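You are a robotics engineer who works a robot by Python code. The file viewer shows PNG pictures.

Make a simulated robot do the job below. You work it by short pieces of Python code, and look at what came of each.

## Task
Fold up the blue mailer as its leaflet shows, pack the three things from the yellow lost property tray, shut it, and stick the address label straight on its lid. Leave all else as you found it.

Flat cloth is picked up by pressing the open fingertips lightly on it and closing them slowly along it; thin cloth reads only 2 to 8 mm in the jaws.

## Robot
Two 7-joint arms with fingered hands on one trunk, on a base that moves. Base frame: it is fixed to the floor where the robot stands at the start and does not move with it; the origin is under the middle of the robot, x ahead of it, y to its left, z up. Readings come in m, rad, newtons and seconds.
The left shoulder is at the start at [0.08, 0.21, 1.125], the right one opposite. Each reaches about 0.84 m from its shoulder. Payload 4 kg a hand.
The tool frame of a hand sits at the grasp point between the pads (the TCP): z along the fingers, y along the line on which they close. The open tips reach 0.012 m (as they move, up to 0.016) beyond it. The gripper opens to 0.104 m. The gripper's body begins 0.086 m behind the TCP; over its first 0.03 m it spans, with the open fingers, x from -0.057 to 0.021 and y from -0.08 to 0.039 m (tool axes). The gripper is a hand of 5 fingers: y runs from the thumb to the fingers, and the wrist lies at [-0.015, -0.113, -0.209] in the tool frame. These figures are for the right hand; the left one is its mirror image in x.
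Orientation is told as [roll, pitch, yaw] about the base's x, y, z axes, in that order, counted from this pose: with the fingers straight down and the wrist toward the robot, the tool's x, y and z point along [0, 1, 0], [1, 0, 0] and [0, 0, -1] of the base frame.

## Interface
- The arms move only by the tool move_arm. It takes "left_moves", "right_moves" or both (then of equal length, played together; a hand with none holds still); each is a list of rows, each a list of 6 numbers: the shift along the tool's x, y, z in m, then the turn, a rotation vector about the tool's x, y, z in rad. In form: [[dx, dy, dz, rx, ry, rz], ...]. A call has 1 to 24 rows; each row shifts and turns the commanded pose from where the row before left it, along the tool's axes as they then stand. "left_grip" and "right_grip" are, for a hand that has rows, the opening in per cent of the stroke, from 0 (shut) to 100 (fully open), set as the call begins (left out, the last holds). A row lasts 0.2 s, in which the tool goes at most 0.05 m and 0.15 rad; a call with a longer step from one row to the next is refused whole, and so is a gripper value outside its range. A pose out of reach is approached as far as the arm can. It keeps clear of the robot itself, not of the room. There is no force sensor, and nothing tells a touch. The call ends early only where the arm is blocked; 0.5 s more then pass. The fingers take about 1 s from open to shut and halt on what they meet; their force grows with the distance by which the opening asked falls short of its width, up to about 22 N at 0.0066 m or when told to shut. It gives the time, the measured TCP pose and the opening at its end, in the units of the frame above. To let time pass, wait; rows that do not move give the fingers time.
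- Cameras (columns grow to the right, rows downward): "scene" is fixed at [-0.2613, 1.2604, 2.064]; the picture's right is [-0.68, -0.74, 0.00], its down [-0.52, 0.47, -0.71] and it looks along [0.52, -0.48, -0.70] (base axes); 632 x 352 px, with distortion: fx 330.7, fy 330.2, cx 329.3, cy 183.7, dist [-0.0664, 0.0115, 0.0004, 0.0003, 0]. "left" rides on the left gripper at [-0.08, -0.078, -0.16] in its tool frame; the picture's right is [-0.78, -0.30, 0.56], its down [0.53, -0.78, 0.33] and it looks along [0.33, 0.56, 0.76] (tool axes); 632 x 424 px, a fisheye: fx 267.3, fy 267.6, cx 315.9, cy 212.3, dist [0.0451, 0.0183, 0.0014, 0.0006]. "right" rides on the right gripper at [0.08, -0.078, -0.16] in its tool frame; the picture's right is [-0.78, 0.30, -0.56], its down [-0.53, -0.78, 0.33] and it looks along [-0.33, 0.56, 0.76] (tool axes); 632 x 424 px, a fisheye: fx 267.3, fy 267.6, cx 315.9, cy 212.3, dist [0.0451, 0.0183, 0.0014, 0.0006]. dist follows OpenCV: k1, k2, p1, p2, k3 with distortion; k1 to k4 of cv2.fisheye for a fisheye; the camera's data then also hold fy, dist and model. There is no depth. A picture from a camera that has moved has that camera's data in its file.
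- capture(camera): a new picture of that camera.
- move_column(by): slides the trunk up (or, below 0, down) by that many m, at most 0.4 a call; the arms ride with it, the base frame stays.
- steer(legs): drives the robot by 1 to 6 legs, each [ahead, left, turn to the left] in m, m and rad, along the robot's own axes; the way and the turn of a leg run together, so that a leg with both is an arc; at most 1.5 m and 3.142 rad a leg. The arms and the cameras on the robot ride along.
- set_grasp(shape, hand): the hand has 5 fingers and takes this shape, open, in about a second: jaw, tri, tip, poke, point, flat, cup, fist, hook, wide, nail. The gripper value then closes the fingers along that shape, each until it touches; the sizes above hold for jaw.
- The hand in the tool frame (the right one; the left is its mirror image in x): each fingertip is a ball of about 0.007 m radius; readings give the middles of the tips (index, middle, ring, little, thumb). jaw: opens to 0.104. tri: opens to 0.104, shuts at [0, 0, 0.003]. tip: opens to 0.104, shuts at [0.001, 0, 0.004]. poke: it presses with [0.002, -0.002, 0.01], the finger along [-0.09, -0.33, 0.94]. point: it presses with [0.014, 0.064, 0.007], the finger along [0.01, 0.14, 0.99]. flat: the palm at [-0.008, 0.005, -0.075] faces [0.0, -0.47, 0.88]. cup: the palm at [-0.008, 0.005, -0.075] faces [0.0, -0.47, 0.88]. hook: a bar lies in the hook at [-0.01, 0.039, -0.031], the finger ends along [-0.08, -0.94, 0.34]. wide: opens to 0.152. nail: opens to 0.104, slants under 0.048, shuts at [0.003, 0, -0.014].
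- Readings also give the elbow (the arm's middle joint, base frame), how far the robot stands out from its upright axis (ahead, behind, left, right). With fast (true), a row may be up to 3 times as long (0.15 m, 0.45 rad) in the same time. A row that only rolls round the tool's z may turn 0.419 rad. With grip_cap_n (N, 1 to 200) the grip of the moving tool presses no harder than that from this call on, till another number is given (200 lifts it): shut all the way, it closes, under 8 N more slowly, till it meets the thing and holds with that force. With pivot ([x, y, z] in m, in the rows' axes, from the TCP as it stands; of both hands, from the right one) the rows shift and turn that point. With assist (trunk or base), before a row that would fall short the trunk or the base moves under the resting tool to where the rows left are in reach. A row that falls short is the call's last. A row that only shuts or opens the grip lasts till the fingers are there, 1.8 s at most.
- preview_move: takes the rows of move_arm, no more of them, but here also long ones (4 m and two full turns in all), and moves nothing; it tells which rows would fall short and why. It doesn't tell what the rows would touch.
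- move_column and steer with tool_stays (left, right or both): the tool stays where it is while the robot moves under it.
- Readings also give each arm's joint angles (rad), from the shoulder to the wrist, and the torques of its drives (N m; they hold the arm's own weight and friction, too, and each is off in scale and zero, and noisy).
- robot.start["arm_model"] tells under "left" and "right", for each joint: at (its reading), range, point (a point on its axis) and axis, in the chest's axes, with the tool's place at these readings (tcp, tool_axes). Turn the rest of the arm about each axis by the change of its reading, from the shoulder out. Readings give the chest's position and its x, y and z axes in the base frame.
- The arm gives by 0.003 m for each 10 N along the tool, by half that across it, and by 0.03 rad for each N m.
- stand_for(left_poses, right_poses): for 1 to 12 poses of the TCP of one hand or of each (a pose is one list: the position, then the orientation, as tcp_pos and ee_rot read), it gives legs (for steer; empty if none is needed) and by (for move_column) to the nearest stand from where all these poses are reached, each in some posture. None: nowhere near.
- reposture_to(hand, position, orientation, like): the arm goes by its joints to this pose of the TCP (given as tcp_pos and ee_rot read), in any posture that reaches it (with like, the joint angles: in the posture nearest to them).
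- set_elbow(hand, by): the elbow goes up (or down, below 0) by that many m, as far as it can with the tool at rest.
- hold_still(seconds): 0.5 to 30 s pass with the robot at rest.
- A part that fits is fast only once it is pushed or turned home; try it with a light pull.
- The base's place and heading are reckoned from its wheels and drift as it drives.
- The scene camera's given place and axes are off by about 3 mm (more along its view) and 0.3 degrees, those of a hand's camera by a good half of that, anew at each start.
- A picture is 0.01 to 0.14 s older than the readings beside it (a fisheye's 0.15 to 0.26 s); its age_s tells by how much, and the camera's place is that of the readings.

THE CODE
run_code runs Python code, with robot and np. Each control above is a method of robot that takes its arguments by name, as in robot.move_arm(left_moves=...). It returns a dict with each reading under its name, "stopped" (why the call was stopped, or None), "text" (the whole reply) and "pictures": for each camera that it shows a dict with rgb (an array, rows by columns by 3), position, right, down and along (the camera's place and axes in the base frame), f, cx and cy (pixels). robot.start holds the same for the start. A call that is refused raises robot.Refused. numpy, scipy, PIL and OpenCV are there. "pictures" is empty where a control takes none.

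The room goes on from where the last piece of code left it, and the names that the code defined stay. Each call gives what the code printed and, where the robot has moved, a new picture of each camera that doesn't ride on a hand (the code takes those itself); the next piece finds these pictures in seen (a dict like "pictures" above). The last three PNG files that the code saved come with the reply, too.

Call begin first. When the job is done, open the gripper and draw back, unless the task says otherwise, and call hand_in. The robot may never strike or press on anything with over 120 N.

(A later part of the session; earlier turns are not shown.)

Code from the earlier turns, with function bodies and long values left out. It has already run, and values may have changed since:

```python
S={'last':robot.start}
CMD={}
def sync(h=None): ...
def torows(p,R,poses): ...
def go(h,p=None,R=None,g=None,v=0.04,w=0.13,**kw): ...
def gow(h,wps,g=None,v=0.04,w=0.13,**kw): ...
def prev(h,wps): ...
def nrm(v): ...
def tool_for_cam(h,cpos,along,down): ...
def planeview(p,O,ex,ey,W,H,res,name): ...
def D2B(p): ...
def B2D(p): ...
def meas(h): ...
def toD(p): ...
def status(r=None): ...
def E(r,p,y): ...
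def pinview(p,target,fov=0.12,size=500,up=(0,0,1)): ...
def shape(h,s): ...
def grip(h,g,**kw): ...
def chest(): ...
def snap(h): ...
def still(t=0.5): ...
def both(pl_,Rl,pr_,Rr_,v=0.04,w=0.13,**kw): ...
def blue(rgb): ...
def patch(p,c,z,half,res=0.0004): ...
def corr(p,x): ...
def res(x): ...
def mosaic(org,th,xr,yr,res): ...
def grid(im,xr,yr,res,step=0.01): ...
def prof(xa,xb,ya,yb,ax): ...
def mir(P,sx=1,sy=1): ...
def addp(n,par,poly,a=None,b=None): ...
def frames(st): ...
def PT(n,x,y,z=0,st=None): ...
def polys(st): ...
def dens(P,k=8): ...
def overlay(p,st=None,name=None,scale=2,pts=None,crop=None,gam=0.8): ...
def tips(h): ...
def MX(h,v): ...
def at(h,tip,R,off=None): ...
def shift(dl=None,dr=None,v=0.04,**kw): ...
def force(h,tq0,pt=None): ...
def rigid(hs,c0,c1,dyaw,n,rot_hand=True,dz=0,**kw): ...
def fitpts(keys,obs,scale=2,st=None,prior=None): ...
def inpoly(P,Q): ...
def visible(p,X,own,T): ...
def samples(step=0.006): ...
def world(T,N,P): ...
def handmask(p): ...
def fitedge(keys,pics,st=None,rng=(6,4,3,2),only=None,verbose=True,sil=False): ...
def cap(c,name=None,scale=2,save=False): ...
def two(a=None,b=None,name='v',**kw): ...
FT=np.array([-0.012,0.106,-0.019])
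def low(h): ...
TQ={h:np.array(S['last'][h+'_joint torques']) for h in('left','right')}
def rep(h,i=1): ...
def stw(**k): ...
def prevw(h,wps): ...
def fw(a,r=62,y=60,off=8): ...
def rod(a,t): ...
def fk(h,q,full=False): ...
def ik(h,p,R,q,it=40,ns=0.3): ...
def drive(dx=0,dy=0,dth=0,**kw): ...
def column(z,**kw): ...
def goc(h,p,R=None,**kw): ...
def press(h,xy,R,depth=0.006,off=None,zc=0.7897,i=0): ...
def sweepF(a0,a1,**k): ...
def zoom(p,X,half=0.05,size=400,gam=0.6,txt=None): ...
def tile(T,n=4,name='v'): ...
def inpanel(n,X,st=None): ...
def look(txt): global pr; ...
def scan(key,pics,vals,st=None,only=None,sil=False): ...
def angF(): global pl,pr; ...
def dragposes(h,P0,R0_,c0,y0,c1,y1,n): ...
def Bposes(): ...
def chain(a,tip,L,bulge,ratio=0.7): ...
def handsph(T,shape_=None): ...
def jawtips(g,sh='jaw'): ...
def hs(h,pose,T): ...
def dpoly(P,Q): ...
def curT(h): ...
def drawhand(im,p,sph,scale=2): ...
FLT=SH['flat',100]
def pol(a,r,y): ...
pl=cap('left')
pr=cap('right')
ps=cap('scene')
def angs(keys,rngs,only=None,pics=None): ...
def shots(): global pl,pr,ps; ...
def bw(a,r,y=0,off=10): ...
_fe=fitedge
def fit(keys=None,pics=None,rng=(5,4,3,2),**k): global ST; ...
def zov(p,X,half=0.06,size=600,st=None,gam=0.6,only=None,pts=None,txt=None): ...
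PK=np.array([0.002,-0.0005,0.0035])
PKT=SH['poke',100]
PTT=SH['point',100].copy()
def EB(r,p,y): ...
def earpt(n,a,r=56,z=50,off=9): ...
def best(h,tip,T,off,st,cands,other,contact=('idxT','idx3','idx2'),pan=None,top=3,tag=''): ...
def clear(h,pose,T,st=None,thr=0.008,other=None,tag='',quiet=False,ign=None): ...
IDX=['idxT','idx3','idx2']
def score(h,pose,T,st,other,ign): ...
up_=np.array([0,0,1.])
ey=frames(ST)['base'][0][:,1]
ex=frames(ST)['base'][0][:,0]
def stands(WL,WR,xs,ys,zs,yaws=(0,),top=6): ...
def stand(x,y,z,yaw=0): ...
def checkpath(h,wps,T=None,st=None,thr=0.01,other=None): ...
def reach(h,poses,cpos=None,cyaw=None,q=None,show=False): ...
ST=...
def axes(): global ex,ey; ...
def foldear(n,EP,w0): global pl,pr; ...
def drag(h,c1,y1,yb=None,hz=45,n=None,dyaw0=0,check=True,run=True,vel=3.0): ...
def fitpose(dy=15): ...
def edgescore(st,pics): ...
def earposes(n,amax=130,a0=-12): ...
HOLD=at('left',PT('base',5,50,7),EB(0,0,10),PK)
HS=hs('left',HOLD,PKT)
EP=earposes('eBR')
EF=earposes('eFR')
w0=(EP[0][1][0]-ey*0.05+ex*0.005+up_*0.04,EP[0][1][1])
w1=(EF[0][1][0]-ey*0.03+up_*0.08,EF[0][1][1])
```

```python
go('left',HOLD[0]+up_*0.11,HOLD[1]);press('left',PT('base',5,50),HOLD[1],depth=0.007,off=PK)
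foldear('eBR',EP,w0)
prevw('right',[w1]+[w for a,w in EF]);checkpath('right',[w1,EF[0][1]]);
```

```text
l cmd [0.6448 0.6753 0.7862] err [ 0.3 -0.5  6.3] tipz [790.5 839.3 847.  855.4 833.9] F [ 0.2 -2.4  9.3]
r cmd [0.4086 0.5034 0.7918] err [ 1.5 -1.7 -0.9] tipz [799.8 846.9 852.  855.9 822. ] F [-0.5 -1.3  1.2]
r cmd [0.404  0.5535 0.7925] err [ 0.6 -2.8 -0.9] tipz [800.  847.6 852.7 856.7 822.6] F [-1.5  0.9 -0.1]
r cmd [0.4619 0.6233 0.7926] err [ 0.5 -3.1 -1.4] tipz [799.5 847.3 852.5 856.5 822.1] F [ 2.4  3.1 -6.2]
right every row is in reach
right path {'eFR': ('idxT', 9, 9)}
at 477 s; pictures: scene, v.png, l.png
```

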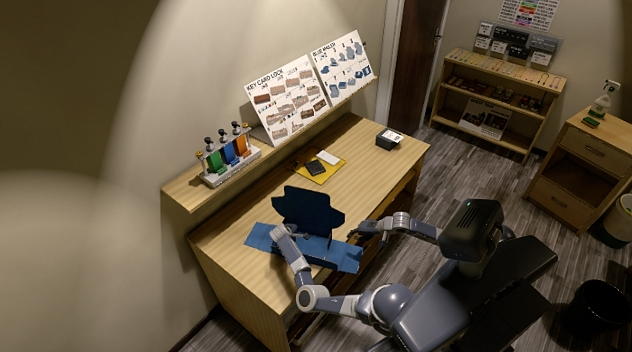

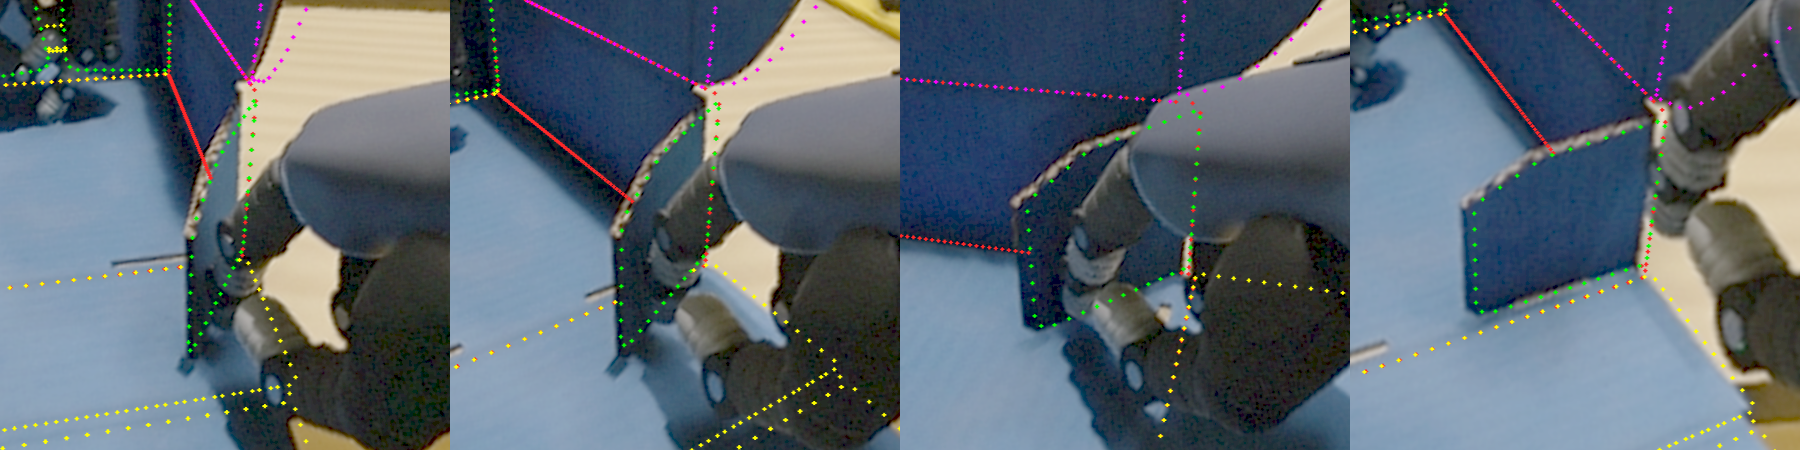

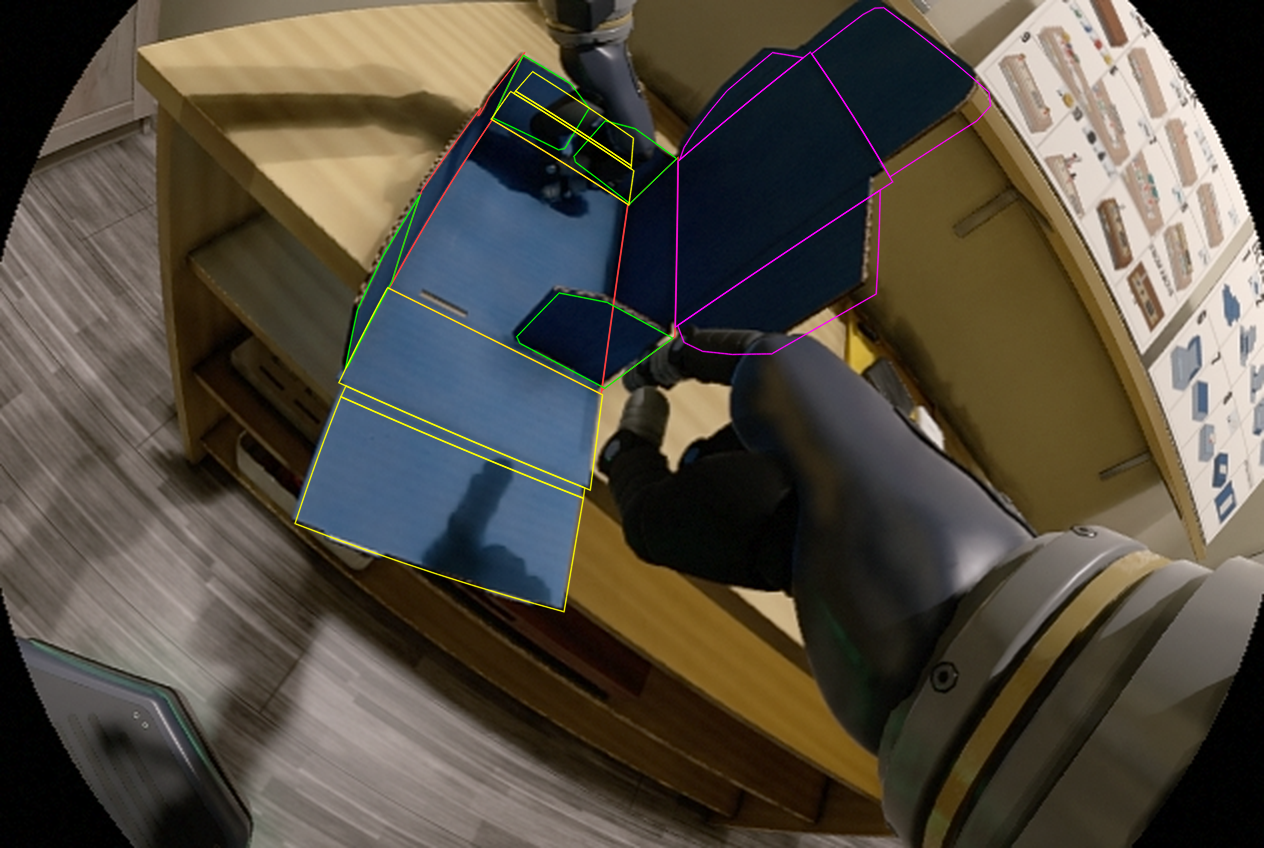

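```python
ST['eBR']=91
foldear('eFR',EF,w1)
go('right',[0.30,0.45,0.93],E(0,-15,10));shots();fit(['B','lid','wR','tuck'],pics=[pr],rng=(8,6,4,3));overlay(pr,name='l');
```

```text
r cmd [0.3566 0.6274 0.7938] err [-0.5 -0.4  0.7] tipz [801.5 851.3 858.  863.3 823.4] F [-0.6 -0.1  0.2]
r cmd [0.3823 0.6112 0.7937] err [ 0.7 -0.4  0.1] tipz [802.2 849.9 855.  859.  824.7] F [ 0.3  0.1 -1.8]
r cmd [0.442  0.6402 0.7939] err [-0.5 -2.1 -0.1] tipz [803.3 849.8 854.9 858.8 824.9] F [-0.1 -0.9 -0.2]
edge {'B': 85.0, 'lid': 2.8, 'wR': 1.6, 'tuck': 0.8} n 108 med 1.0
at 493 s; pictures: scene, v.png, l.png
```

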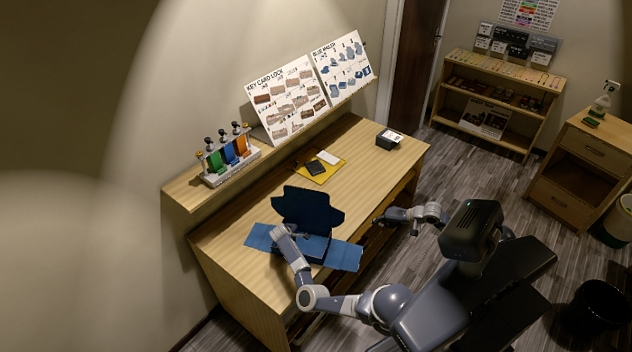

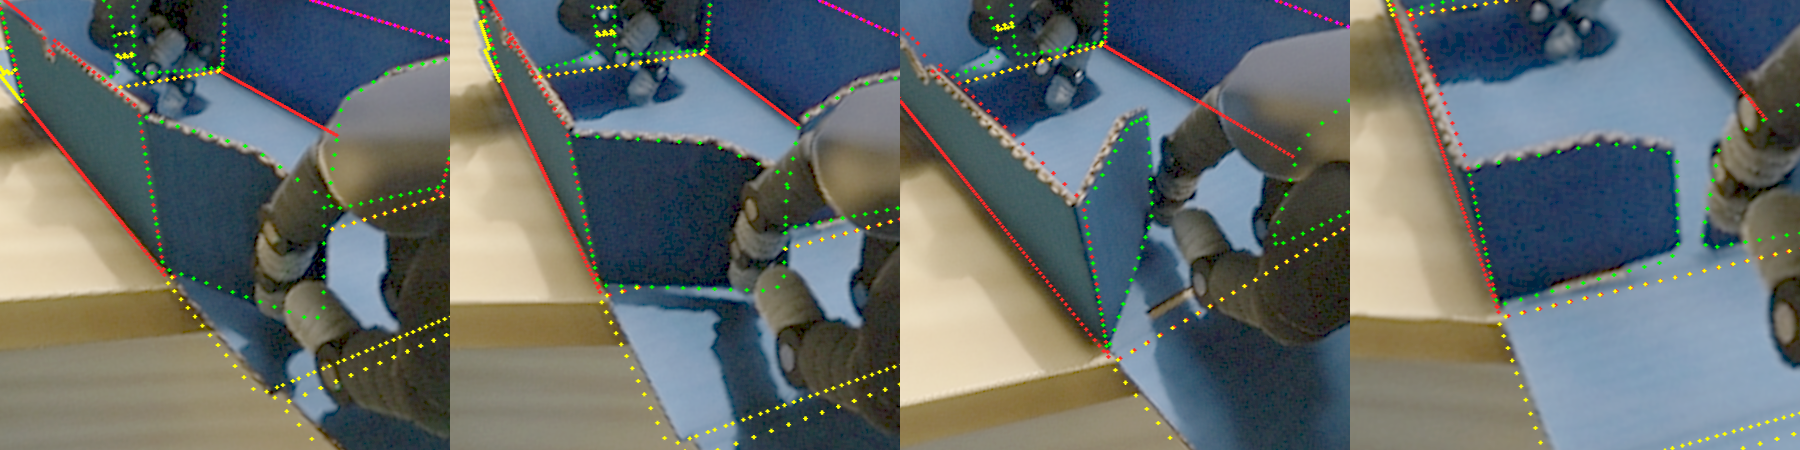

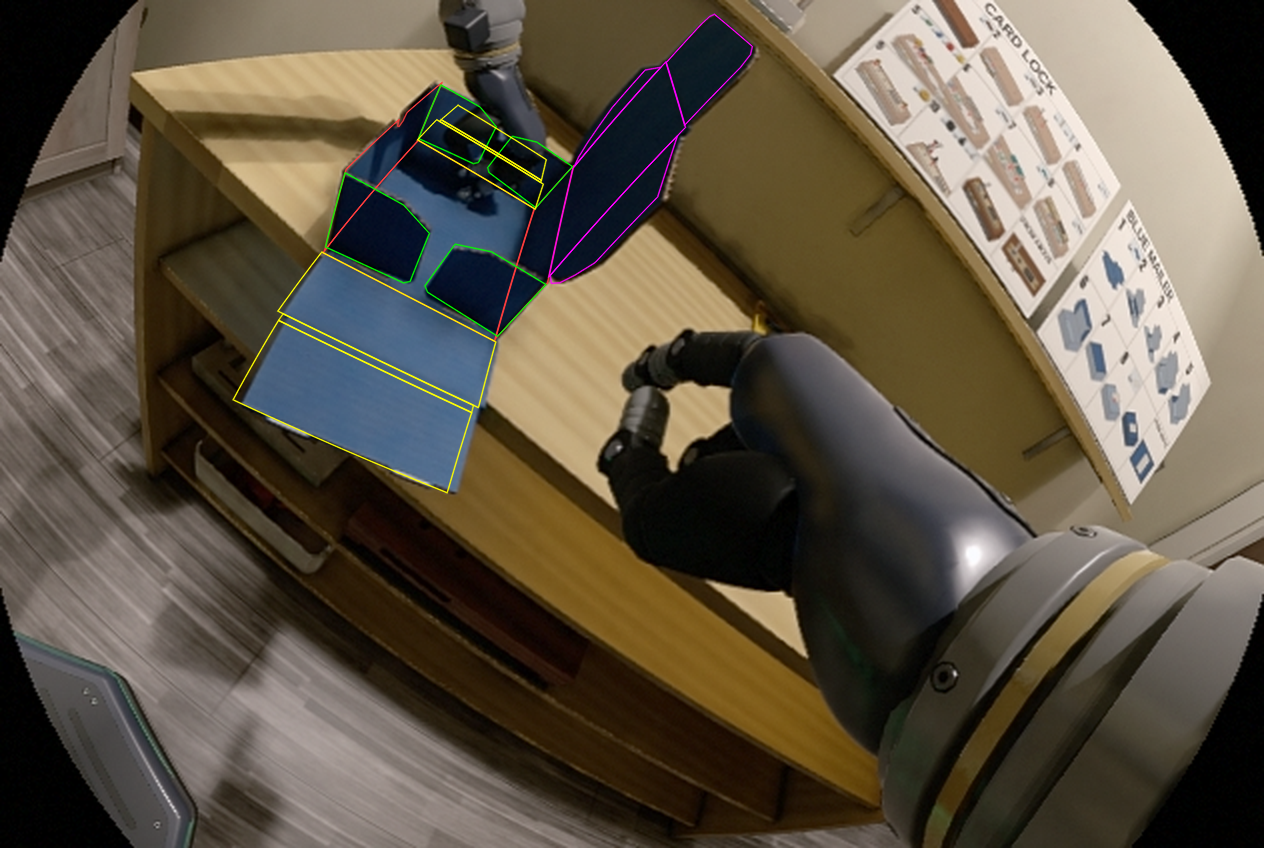

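```python
ST.update(eFR=90,eBR=91,F=83,B=86,lid=1,wR=0,tuck=0)
fit(['x','y','yaw'],pics=[pl,pr],rng=(4,3,2));axes()
def sideposes(sd,yrel=15,xb=-5,ri=42,tmax=55):
    sy=1 if sd=='L' else -1;h='left' if sd=='L' else 'right';out=[]
    seq=[(0,0,-50,22),(0,0,-50,9),(8,3,-47,9),(16,5,-43,9)]+[(s,np.interp(s,[20,90],[6,11]),np.interp(s,[20,50],[-40,-33]),9) for s in np.arange(24,91,6.)]+[(90,t,np.interp(t,[25,55],[-33,-8]),8) for t in np.arange(15,tmax+1,4.)]
    for s,t,pt,off in seq:
        st=stw(**{'S'+sd:s,'T'+sd:t,'I'+sd:t})
        out.append((st,at(h,PT('I'+sd,xb,sy*(200+ri),-off,st),EB(0,pt,-sy*(90+np.interp(s+2*t,[60,130],[yrel,0]))),FT)))
    return out
SPs=sideposes('R');HS=hs('left',meas('left'),curT('left'))
FING=[a+b for a in('idx','mid','ring') for b in('T','3')]
print([score('right',w,FLT,st,HS,{'IR':FING}) for st,w in SPs])
w0=(SPs[0][1][0]-ey*0.07-up_*0.01,SPs[0][1][1]);wa=(w0[0]+up_*0.1,EB(0,-30,100))
prevw('right',[wa,w0]+[w for s,w in SPs[::2]])
```

```text
edge {'x': 0.5932, 'y': 0.6593, 'yaw': -68.4} n 223 med 0.62
[('IR', 'mid2', 11), ('IR', 'mid2', -2), ('IR', 'mid2', 3), ('IR', 'mid2', 6), ('IR', 'mid2', 8), ('IR', 'mid2', 10), ('IR', 'mid2', 12), ('IR', 'mid2', 14), ('IR', 'mid2', 15), ('IR', 'mid2', 17), ('IR', 'mid2', 19), ('', '', 20), ('', '', 20), ('', '', 20), ('', '', 20), ('', '', 20), ('', '', 20), ('', '', 20), ('IR', 'mid2', 20), ('IR', 'mid2', 18), ('IR', 'litT', 17), ('IR', 'litT', 15), ('IR', 'litT', 12), ('IR', 'litT', 9), ('IR', 'litT', 7), ('IR', 'litT', 4), ('IR', 'litT', 1)]
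right every row is in reach
at 493 s; pictures: scene
```

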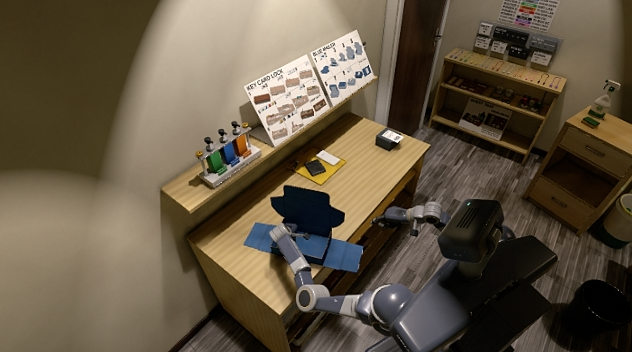

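```python
go('left',CMD['left'][0]-up_*0.004,v=0.004);rep('left',0)
go('right',CMD['right'][0]+[-0.03,-0.03,0]);shape('right','flat');sync('right')
checkpath('right',[wa,w0,SPs[0][1]])
gow('right',[wa,w0]);goc('right',*SPs[0][1],v=0.02);TQ['right']=np.array(S['last']['right_joint torques'])
T=[]
for lo,hi in((1,8),(8,16)):
    gow('right',[w for s,w in SPs[lo:hi]],v=0.014);rep('right');shots();ST.update(SPs[hi-1][0]);print(ST['SR'],ST['TR'])
    T+=[zov(pl,PT('SR',0,-170),0.12,600,gam=0.5),zov(pr,PT('SR',0,-170),0.12,600,gam=0.5)]
tile(T,2)
```

```text
l cmd [0.6448 0.6753 0.7822] err [ 0.9 -0.9  8. ] tipz [792.6 837.  844.9 853.3 831.5] F [ 2.6 -3.4  8.5]
right path {}
r cmd [0.3287 0.5511 0.7919] err [ 1.  -0.4  0.8] tipz [868.1 869.7 868.4 866.8 863.3] F [-0.4 -0.7 -0.4]
42.0 7.571428571428571
r cmd [0.4119 0.6    0.832 ] err [0.4 0.1 1.2] tipz [906.3 908.1 906.5 905.7 903.2] F [11.1  5.3 -1.5]
90.0 11.0
at 507 s; pictures: scene, v.png
```

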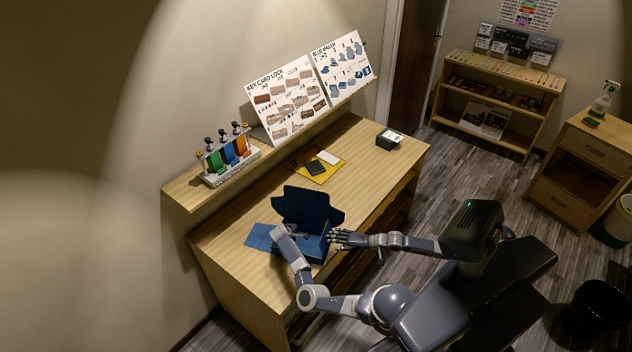

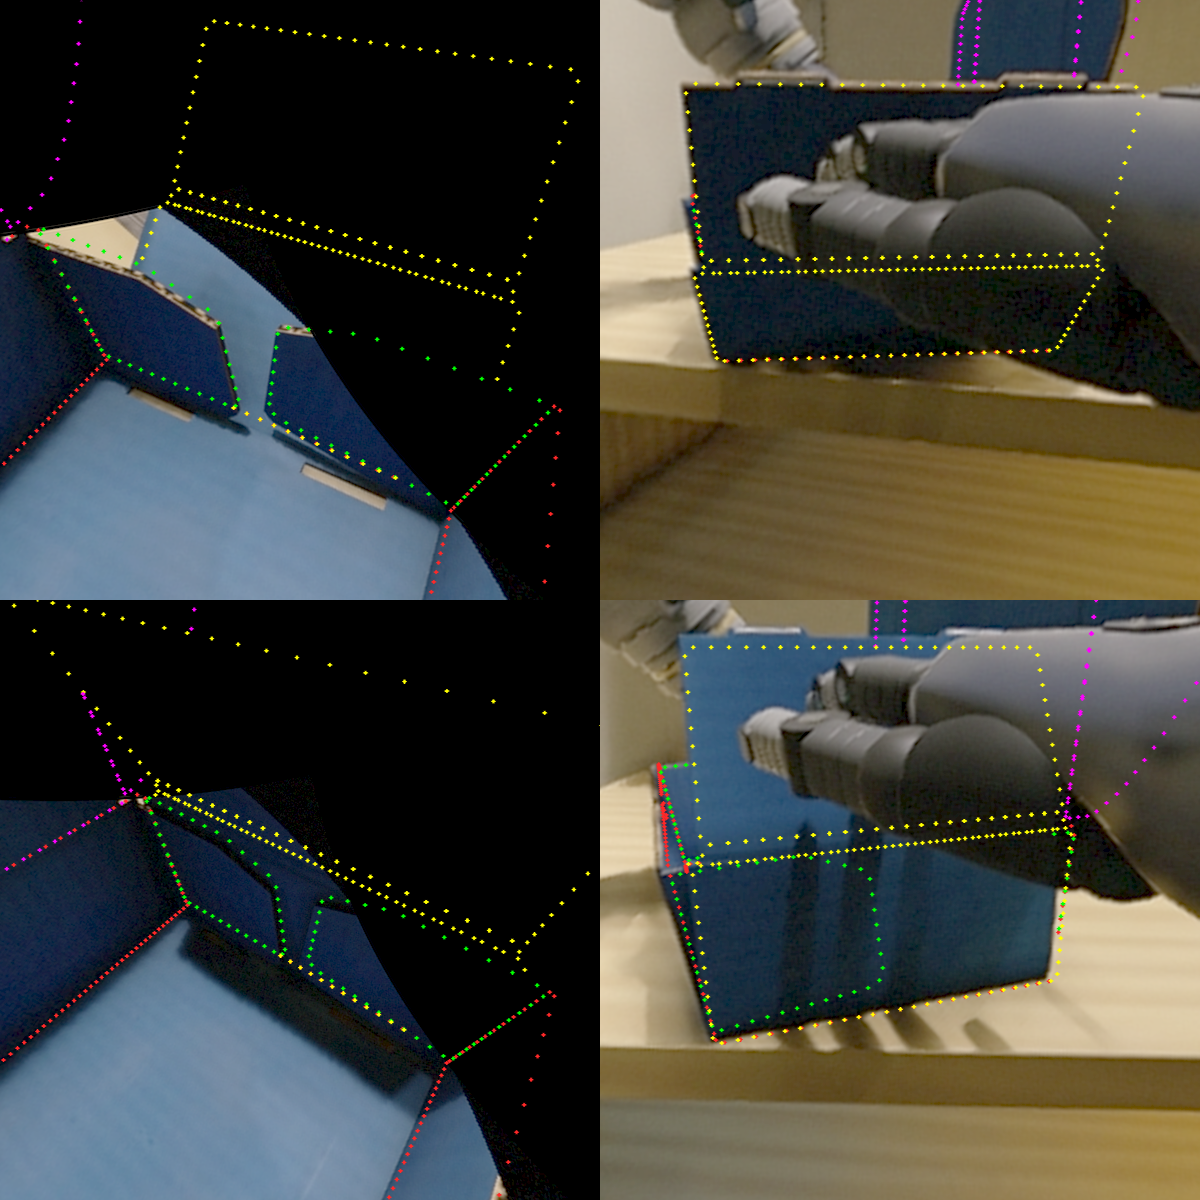

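```python
s1=_fe(['SR','IR'],[pr],st=stw(SR=92,TR=4,IR=4),rng=(6,4,3,2),only=['SR','IR','TR'])
print(inpanel('IR',tips('right')[1],s1))
tile([zov(ps,PT('SR',0,-170),0.16,600,s1,gam=0.5),zov(pr,PT('SR',-60,-180),0.07,600,s1,gam=0.45),zov(pl,PT('base',0,-100,30),0.09,600,s1,gam=0.4)],3)
```

```text
edge {'SR': 83.2, 'IR': 12.0} n 15 med 0.43
[  -5.5585 -246.875    10.1193]
at 507 s; pictures: v.png
```

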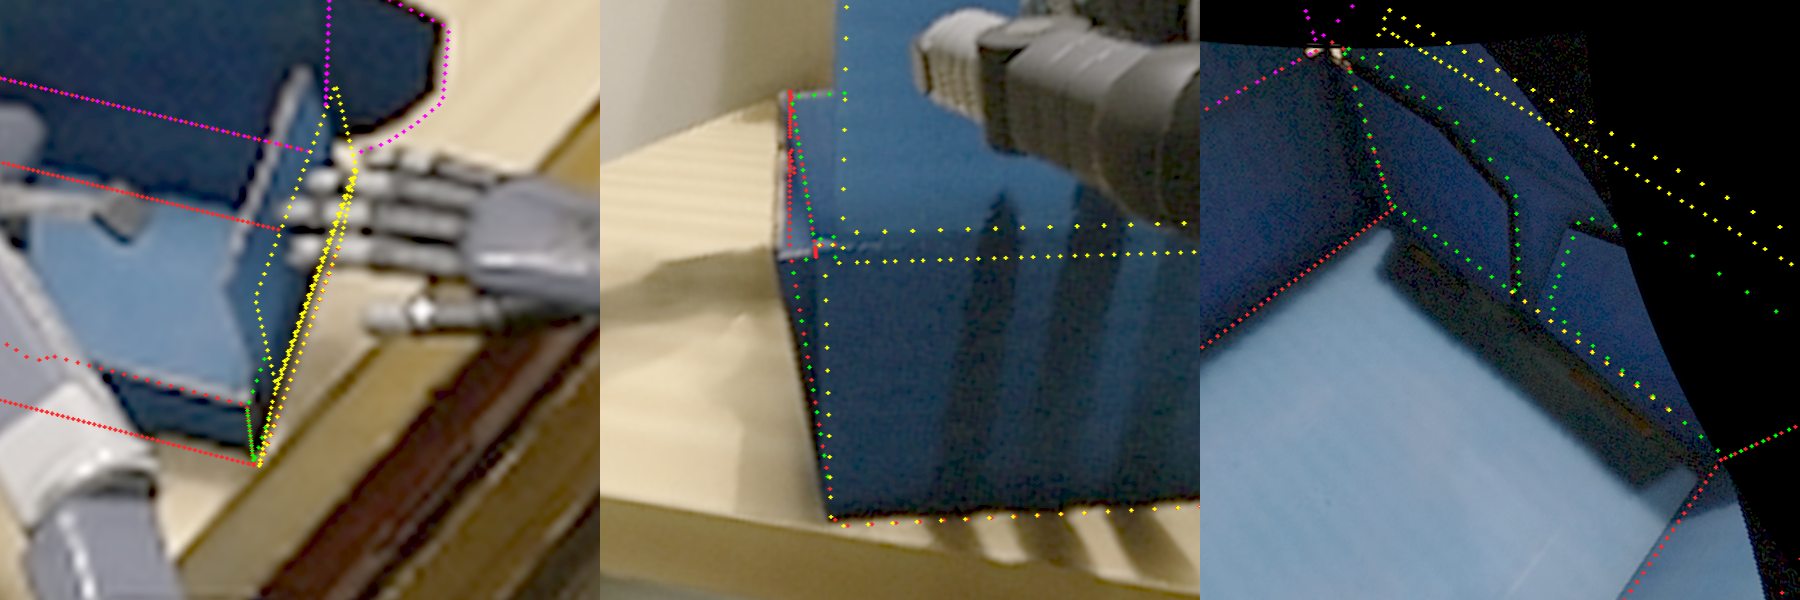

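```python
SPs=sideposes('R',ri=44)
print([(i,s['SR'],s['TR']) for i,(s,w) in enumerate(SPs)][15:])
gow('right',[w for s,w in SPs[16:22]],v=0.01);rep('right');rep('left',0);shots();ST.update(SPs[21][0])
tile([zov(ps,PT('SR',0,-170),0.16,600,gam=0.5),zov(pr,PT('SR',-30,-190),0.10,600,gam=0.45),zov(pl,PT('base',0,-100,50),0.09,600,gam=0.4)],3)
```

```text
[(15, np.float64(90.0), np.float64(11.0)), (16, 90, np.float64(15.0)), (17, 90, np.float64(19.0)), (18, 90, np.float64(23.0)), (19, 90, np.float64(27.0)), (20, 90, np.float64(31.0)), (21, 90, np.float64(35.0)), (22, 90, np.float64(39.0)), (23, 90, np.float64(43.0)), (24, 90, np.float64(47.0)), (25, 90, np.float64(51.0)), (26, 90, np.float64(55.0))]
r cmd [0.4329 0.614  0.8233] err [-0.2  0.7  2.3] tipz [889.3 892.1 889.1 891.5 892.2] F [ 6.8  3.8 -1.3]
l cmd [0.6448 0.6753 0.7822] err [ 1.1 -2.2  7.6] tipz [790.4 836.6 844.5 853.  831.2] F [ 1.2 -2.2  9.7]
at 509 s; pictures: scene, v.png
```

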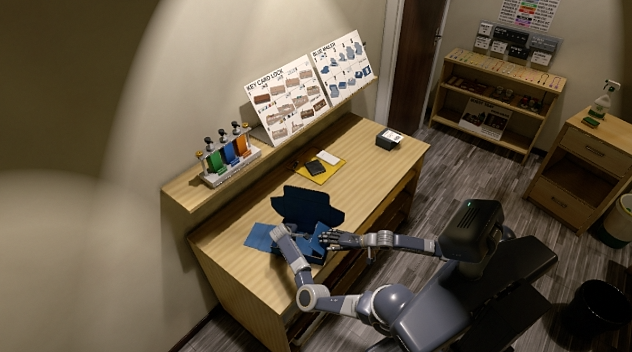

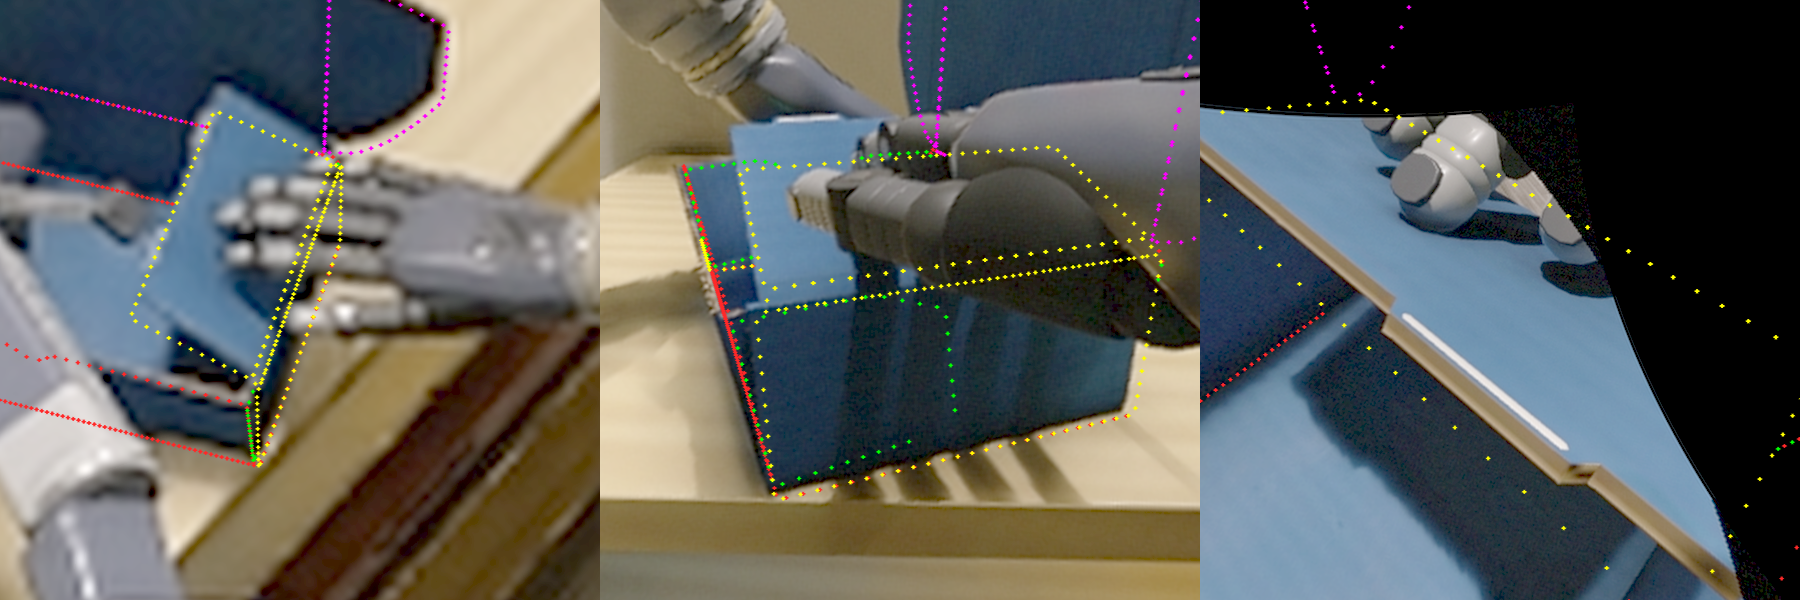

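```python
SPs=sideposes('R',ri=44,tmax=60)
print([score('right',w,FLT,st,HS,{'IR':FING}) for st,w in SPs[-4:]])
gow('right',[w for s,w in SPs[22:]],v=0.01);rep('right');rep('left',0);shots();ST.update(TR=52,IR=52)
def three(st=None): tile([zov(ps,PT('SR',0,-170),0.16,600,st,gam=0.5),zov(pr,PT('SR',-30,-190),0.10,600,st,gam=0.45),zov(pl,PT('base',0,-90,50),0.09,600,st,gam=0.4)],3)
three()
```

```text
[('IR', 'litT', 7), ('IR', 'litT', 4), ('IR', 'litT', 1), ('IR', 'idxT', -5)]
r cmd [0.4255 0.6111 0.8129] err [0.5 2.3 1.8] tipz [853.6 850.9 852.9 862.5 869.4] F [ 7.3  4.1 -0.7]
l cmd [0.6448 0.6753 0.7822] err [ 0.8 -1.9  7.9] tipz [790.7 836.9 844.8 853.3 831.7] F [ 0.2 -2.4 10.5]
at 512 s; pictures: scene, v.png
```

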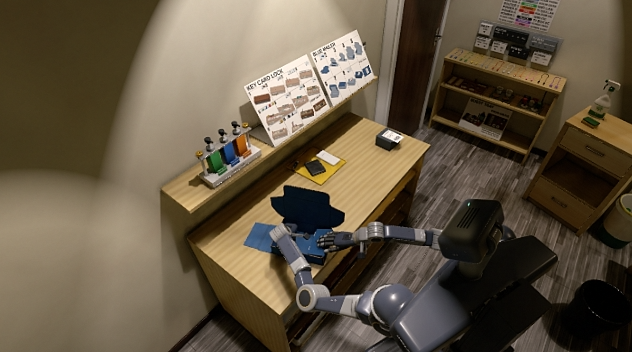

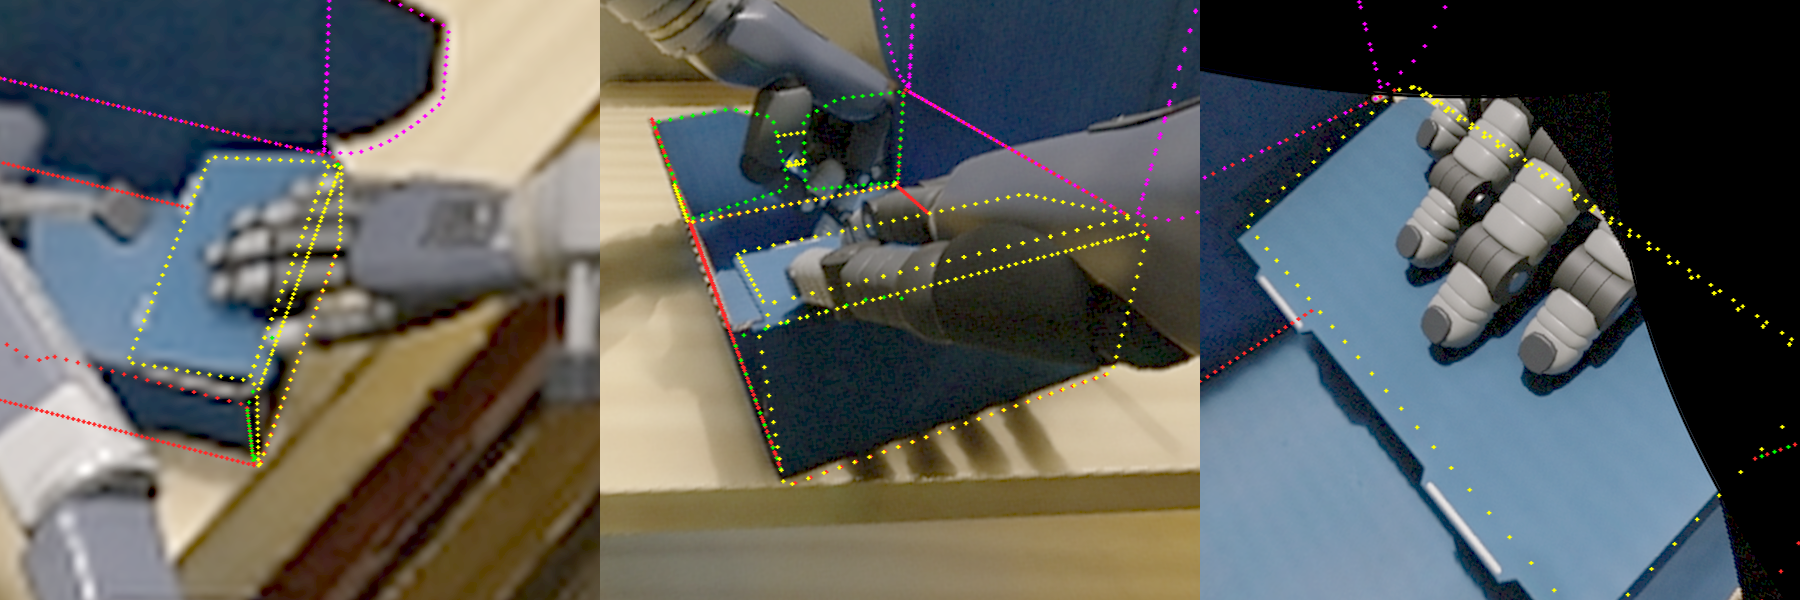

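```python
gow('right',[w for s,w in SPs[19:-1]][::-1],v=0.012)
go('right',CMD['right'][0]-ey*0.06+up_*0.03,v=0.015);go('right',CMD['right'][0]-ey*0.03+up_*0.03,EB(0,-15,100));sync('right')
shape('right','jaw');sync('right');shots()
best_=max([(edgescore(stw(SR=s,TR=t,IR=t),[pr,pl,ps]),s,t) for s in range(56,92,4) for t in range(20,48,3)]);print(best_)
ST.update(SR=best_[1],TR=best_[2],IR=best_[2]);fit(['SR','IR'],pics=[pr,ps,pl],rng=(3,2));three()
```

```text
(np.float32(0.26227844), 68, 29)
edge {'SR': 65.7, 'IR': 35.5} n 720 med 0.57
at 518 s; pictures: scene, v.png
```

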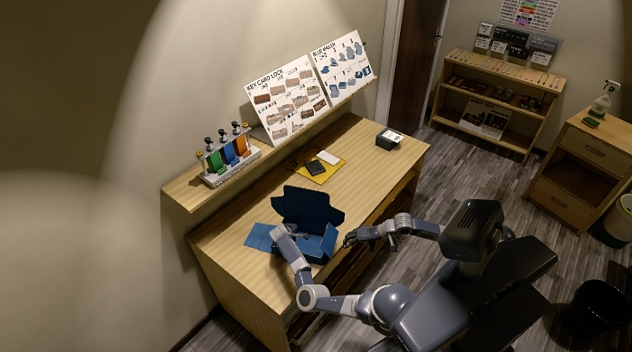

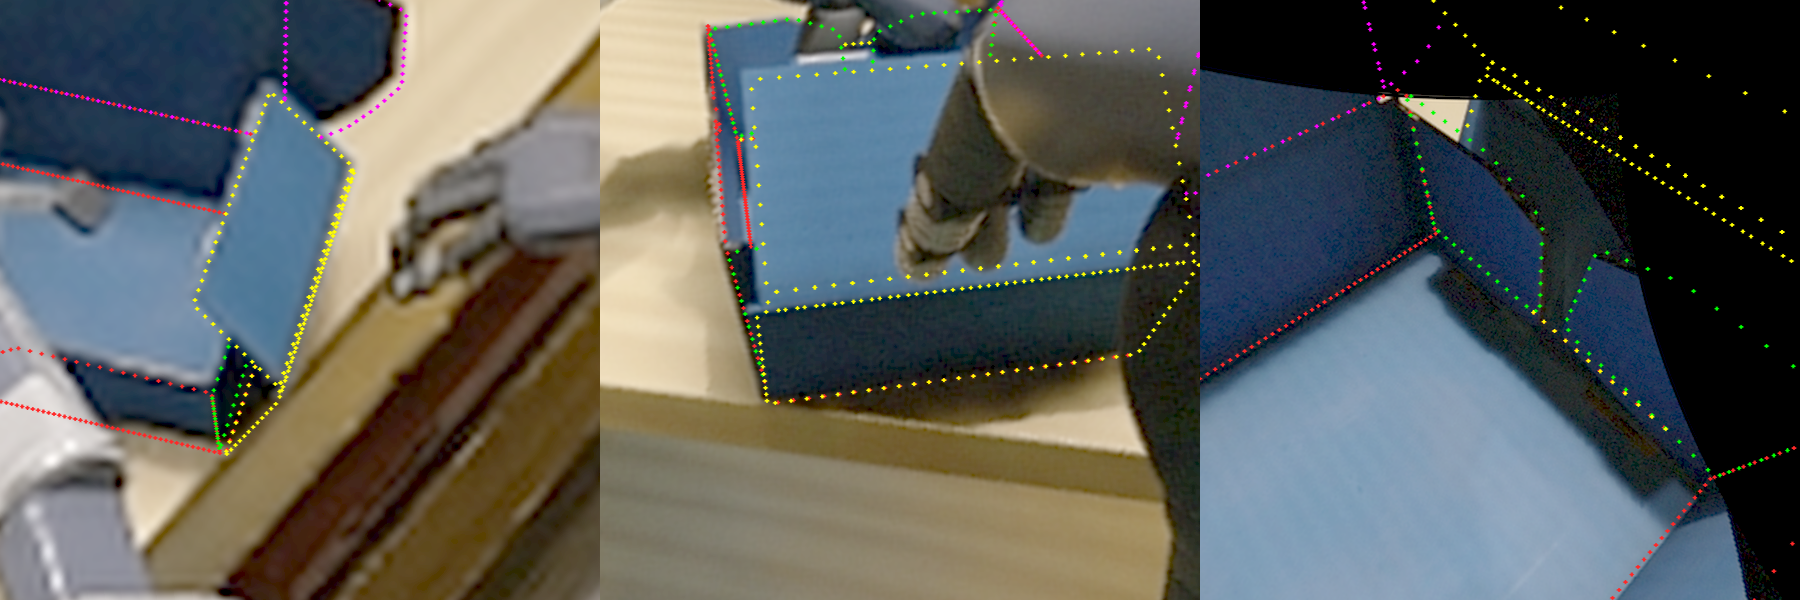

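```python
fit(['x','y','yaw'],pics=[pl,pr],rng=(3,2));axes()
def rollposes(sd,S0,phi0,ri=40,zt=42,xb=-8,step=10):
    sy=1 if sd=='L' else -1;h='left' if sd=='L' else 'right';out=[]
    def mk(s,phi,off,AB=None,pitch=None):
        st=stw(**{'S'+sd:s,'T'+sd:phi/2,'I'+sd:phi/2})
        Bp=PT('I'+sd,xb,sy*(200+ri),-off,st);A=PT('S'+sd,xb,sy*(120+zt),-8.5,st)
        inw=-sy*ey;d=Bp-A
        if AB is None: AB=np.linalg.norm(d);pitch=-np.degrees(np.arctan2(d[2],d@inw))
        R=EB(0,pitch,-sy*90);p=Bp-R[:,1]*AB/2-R[:,2]*0.0035
        out.append(dict(st=st,pose=(p,R),g=float(np.clip((AB-0.014)/0.104*100,0,100)),phi=phi,pitch=pitch))
    mk(S0,phi0,35,0.078,-55);mk(S0,phi0,12,0.078,-55)
    for f in(0.25,0.5,0.75,1.0): mk(S0+(90-S0)*f,phi0+12*f,8,0.078,-55+10*f)
    mk(90,phi0+22,8,0.078,-38)
    for phi in np.arange(100,181,step): mk(90,phi,8)
    return out
RP=rollposes('R',66,65)
for r in RP: print(round(r['phi']),round(r['pitch']),round(r['g']),score('right',r['pose'],jawtips(r['g']),r['st'],HS,{'IR':FING,'SR':['thT','th3']}),np.round(inpanel('base',r['pose'][0])))
prevw('right',[r['pose'] for r in RP]);checkpath('right',[RP[0]['pose']],T=jawtips(62));
```

```text
edge {'x': 0.5957, 'y': 0.6616, 'yaw': -68.2} n 143 med 0.53
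65 -55 62 ('', '', 20) [  -8. -174.   97.]
65 -55 62 ('', '', 20) [  -8. -157.   82.]
68 -52 62 ('IR', 'mid2', 19) [  -8. -142.   79.]
71 -50 62 ('IR', 'litT', 19) [  -8. -130.   78.]
74 -48 62 ('eFR', 'thT', 18) [  -8. -119.   75.]
77 -45 62 ('eFR', 'thT', 9) [  -8. -109.   70.]
87 -38 62 ('eFR', 'thT', 12) [  -8. -109.   67.]
100 -34 50 ('eFR', 'thT', 4) [  -8. -103.   63.]
110 -28 46 ('eFR', 'thT', 4) [  -8. -103.   60.]
120 -22 42 ('eFR', 'thT', 4) [  -8. -103.   56.]
130 -16 37 ('eFR', 'thT', 4) [  -8. -104.   53.]
140 -10 32 ('eFR', 'thT', 4) [  -8. -106.   49.]
150 -3 27 ('eFR', 'thT', 4) [  -8. -108.   47.]
160 4 22 ('eFR', 'thT', 4) [  -8. -110.   44.]
170 12 16 ('eFR', 'thT', 4) [  -8. -113.   42.]
180 21 11 ('eBR', 'midT', 3) [  -8. -115.   41.]
right every row is in reach
right path {}
at 518 s; pictures: scene
```

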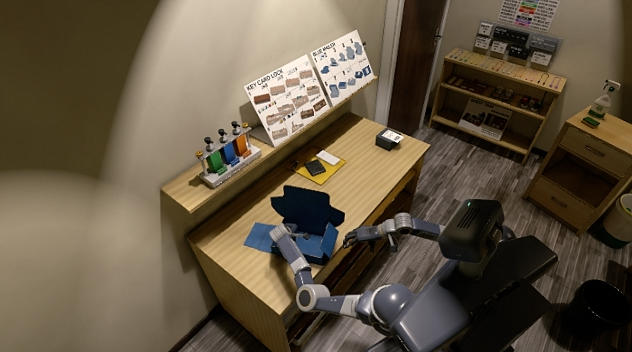

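```python
RP=rollposes('R',66,65,ri=38,zt=38)
goc('right',*RP[0]['pose'],g=RP[0]['g']);goc('right',*RP[1]['pose'],v=0.015)
gow('right',[r['pose'] for r in RP[2:7]],v=0.008,w=0.05);shots();ST.update(RP[6]['st'])
T=[zov(ps,PT('SR',0,-170),0.16,500,gam=0.5),zov(pr,PT('SR',-30,-170),0.10,500,gam=0.45),zov(pl,PT('base',0,-90,50),0.09,500,gam=0.4)]
def tipsuz(h,sy):
    b=inpanel('base',tips(h));return np.round(np.c_[120-sy*b[:,1],b[:,2]]).astype(int).tolist()
print(tipsuz('right',-1))
for r in RP[7:11]:
    go('right',*r['pose'],g=r['g'],v=0.005,w=0.06);print(r['phi'],round(r['g']),S['last']['right_finger_gap'],tipsuz('right',-1),np.round((meas('right')[0]-CMD['right'][0])*1000,1))
shots();ST.update(RP[10]['st'])
T+=[zov(ps,PT('SR',0,-170),0.16,500,gam=0.5),zov(pr,PT('SR',-30,-170),0.10,500,gam=0.45),zov(pl,PT('base',0,-90,50),0.09,500,gam=0.4)];tile(T,3)
```

```text
[[41, 88], [41, 88], [39, 91], [33, 102], [-21, 40]]
100 51 0.0528 [[45, 80], [45, 80], [41, 82], [35, 93], [-8, 40]] [-0.1 -2.1  0.4]
110 47 0.0461 [[42, 72], [43, 73], [37, 73], [32, 85], [-8, 40]] [-2.1 -1.4  0.6]
120 42 0.0427 [[44, 63], [44, 66], [39, 66], [34, 77], [-6, 39]] [-0.4 -0.6 -0.5]
130 37 0.039 [[41, 58], [42, 58], [39, 61], [33, 72], [-8, 41]] [-1.2 -0.4  0.3]
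at 529 s; pictures: scene, v.png
```

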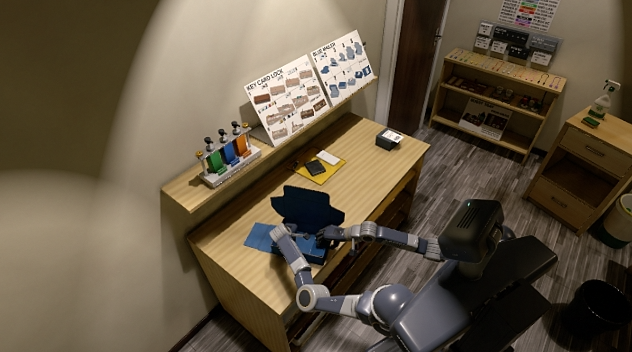

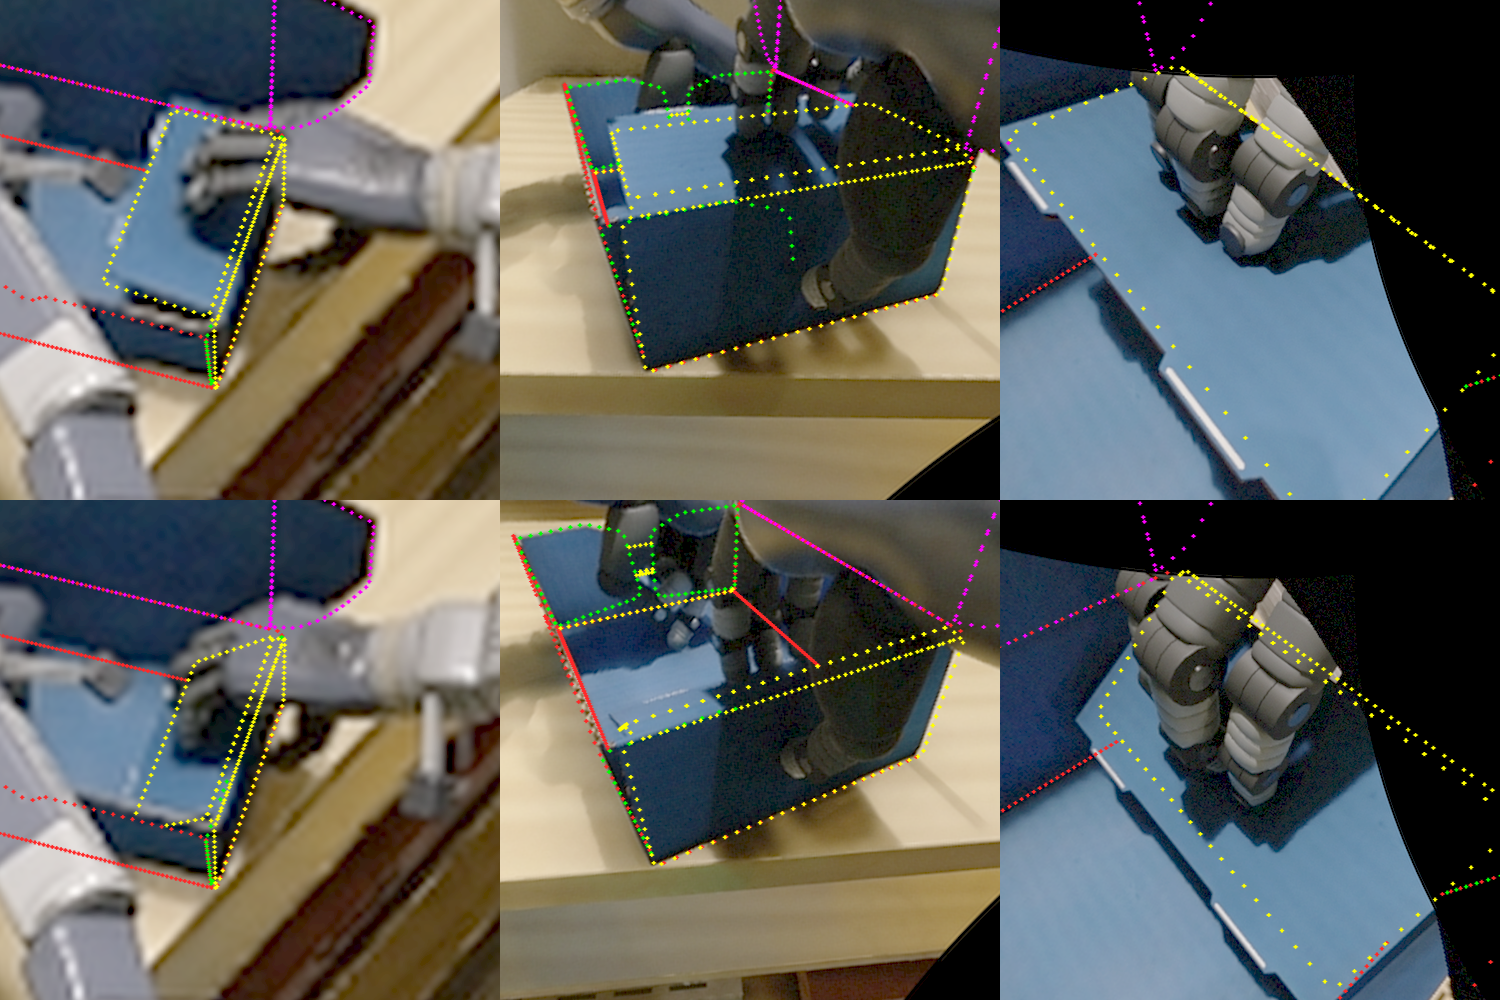

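```python
for r in RP[11:]:
    go('right',*r['pose'],g=r['g'],v=0.005,w=0.06);print(r['phi'],round(r['g']),S['last']['right_finger_gap'],tipsuz('right',-1),np.round((meas('right')[0]-CMD['right'][0])*1000,1))
shots();ST.update(RP[-1]['st'])
T=[zov(ps,PT('SR',0,-170),0.16,500,gam=0.5),zov(pr,PT('SR',-30,-170),0.10,500,gam=0.45),zov(pl,PT('base',0,-110,30),0.07,500,False,gam=0.4)]
grip('right',0);print(S['last']['right_finger_gap'],tipsuz('right',-1));shots()
T+=[zov(ps,PT('SR',0,-170),0.16,500,gam=0.5),zov(pr,PT('SR',-30,-170),0.10,500,gam=0.45),zov(pl,PT('base',0,-110,30),0.07,500,False,gam=0.4)];tile(T,3)
```

```text
140 32 0.0358 [[39, 54], [40, 54], [39, 57], [32, 69], [-6, 41]] [-0.2 -0.2  1.7]
150 27 0.0342 [[35, 47], [35, 49], [38, 52], [31, 62], [-8, 41]] [-0.6 -0.   1.5]
160 21 0.0294 [[32, 43], [34, 42], [36, 46], [29, 58], [-8, 40]] [-0.5  1.2  0.9]
170 15 0.0251 [[27, 39], [27, 39], [30, 43], [26, 53], [-5, 42]] [0.4 0.9 0.7]
180 9 0.0228 [[26, 36], [27, 36], [26, 40], [26, 52], [-5, 40]] [3.4 1.3 1.4]
0.0219 [[25, 37], [26, 37], [24, 41], [24, 52], [-6, 41]]
at 536 s; pictures: scene, v.png
```

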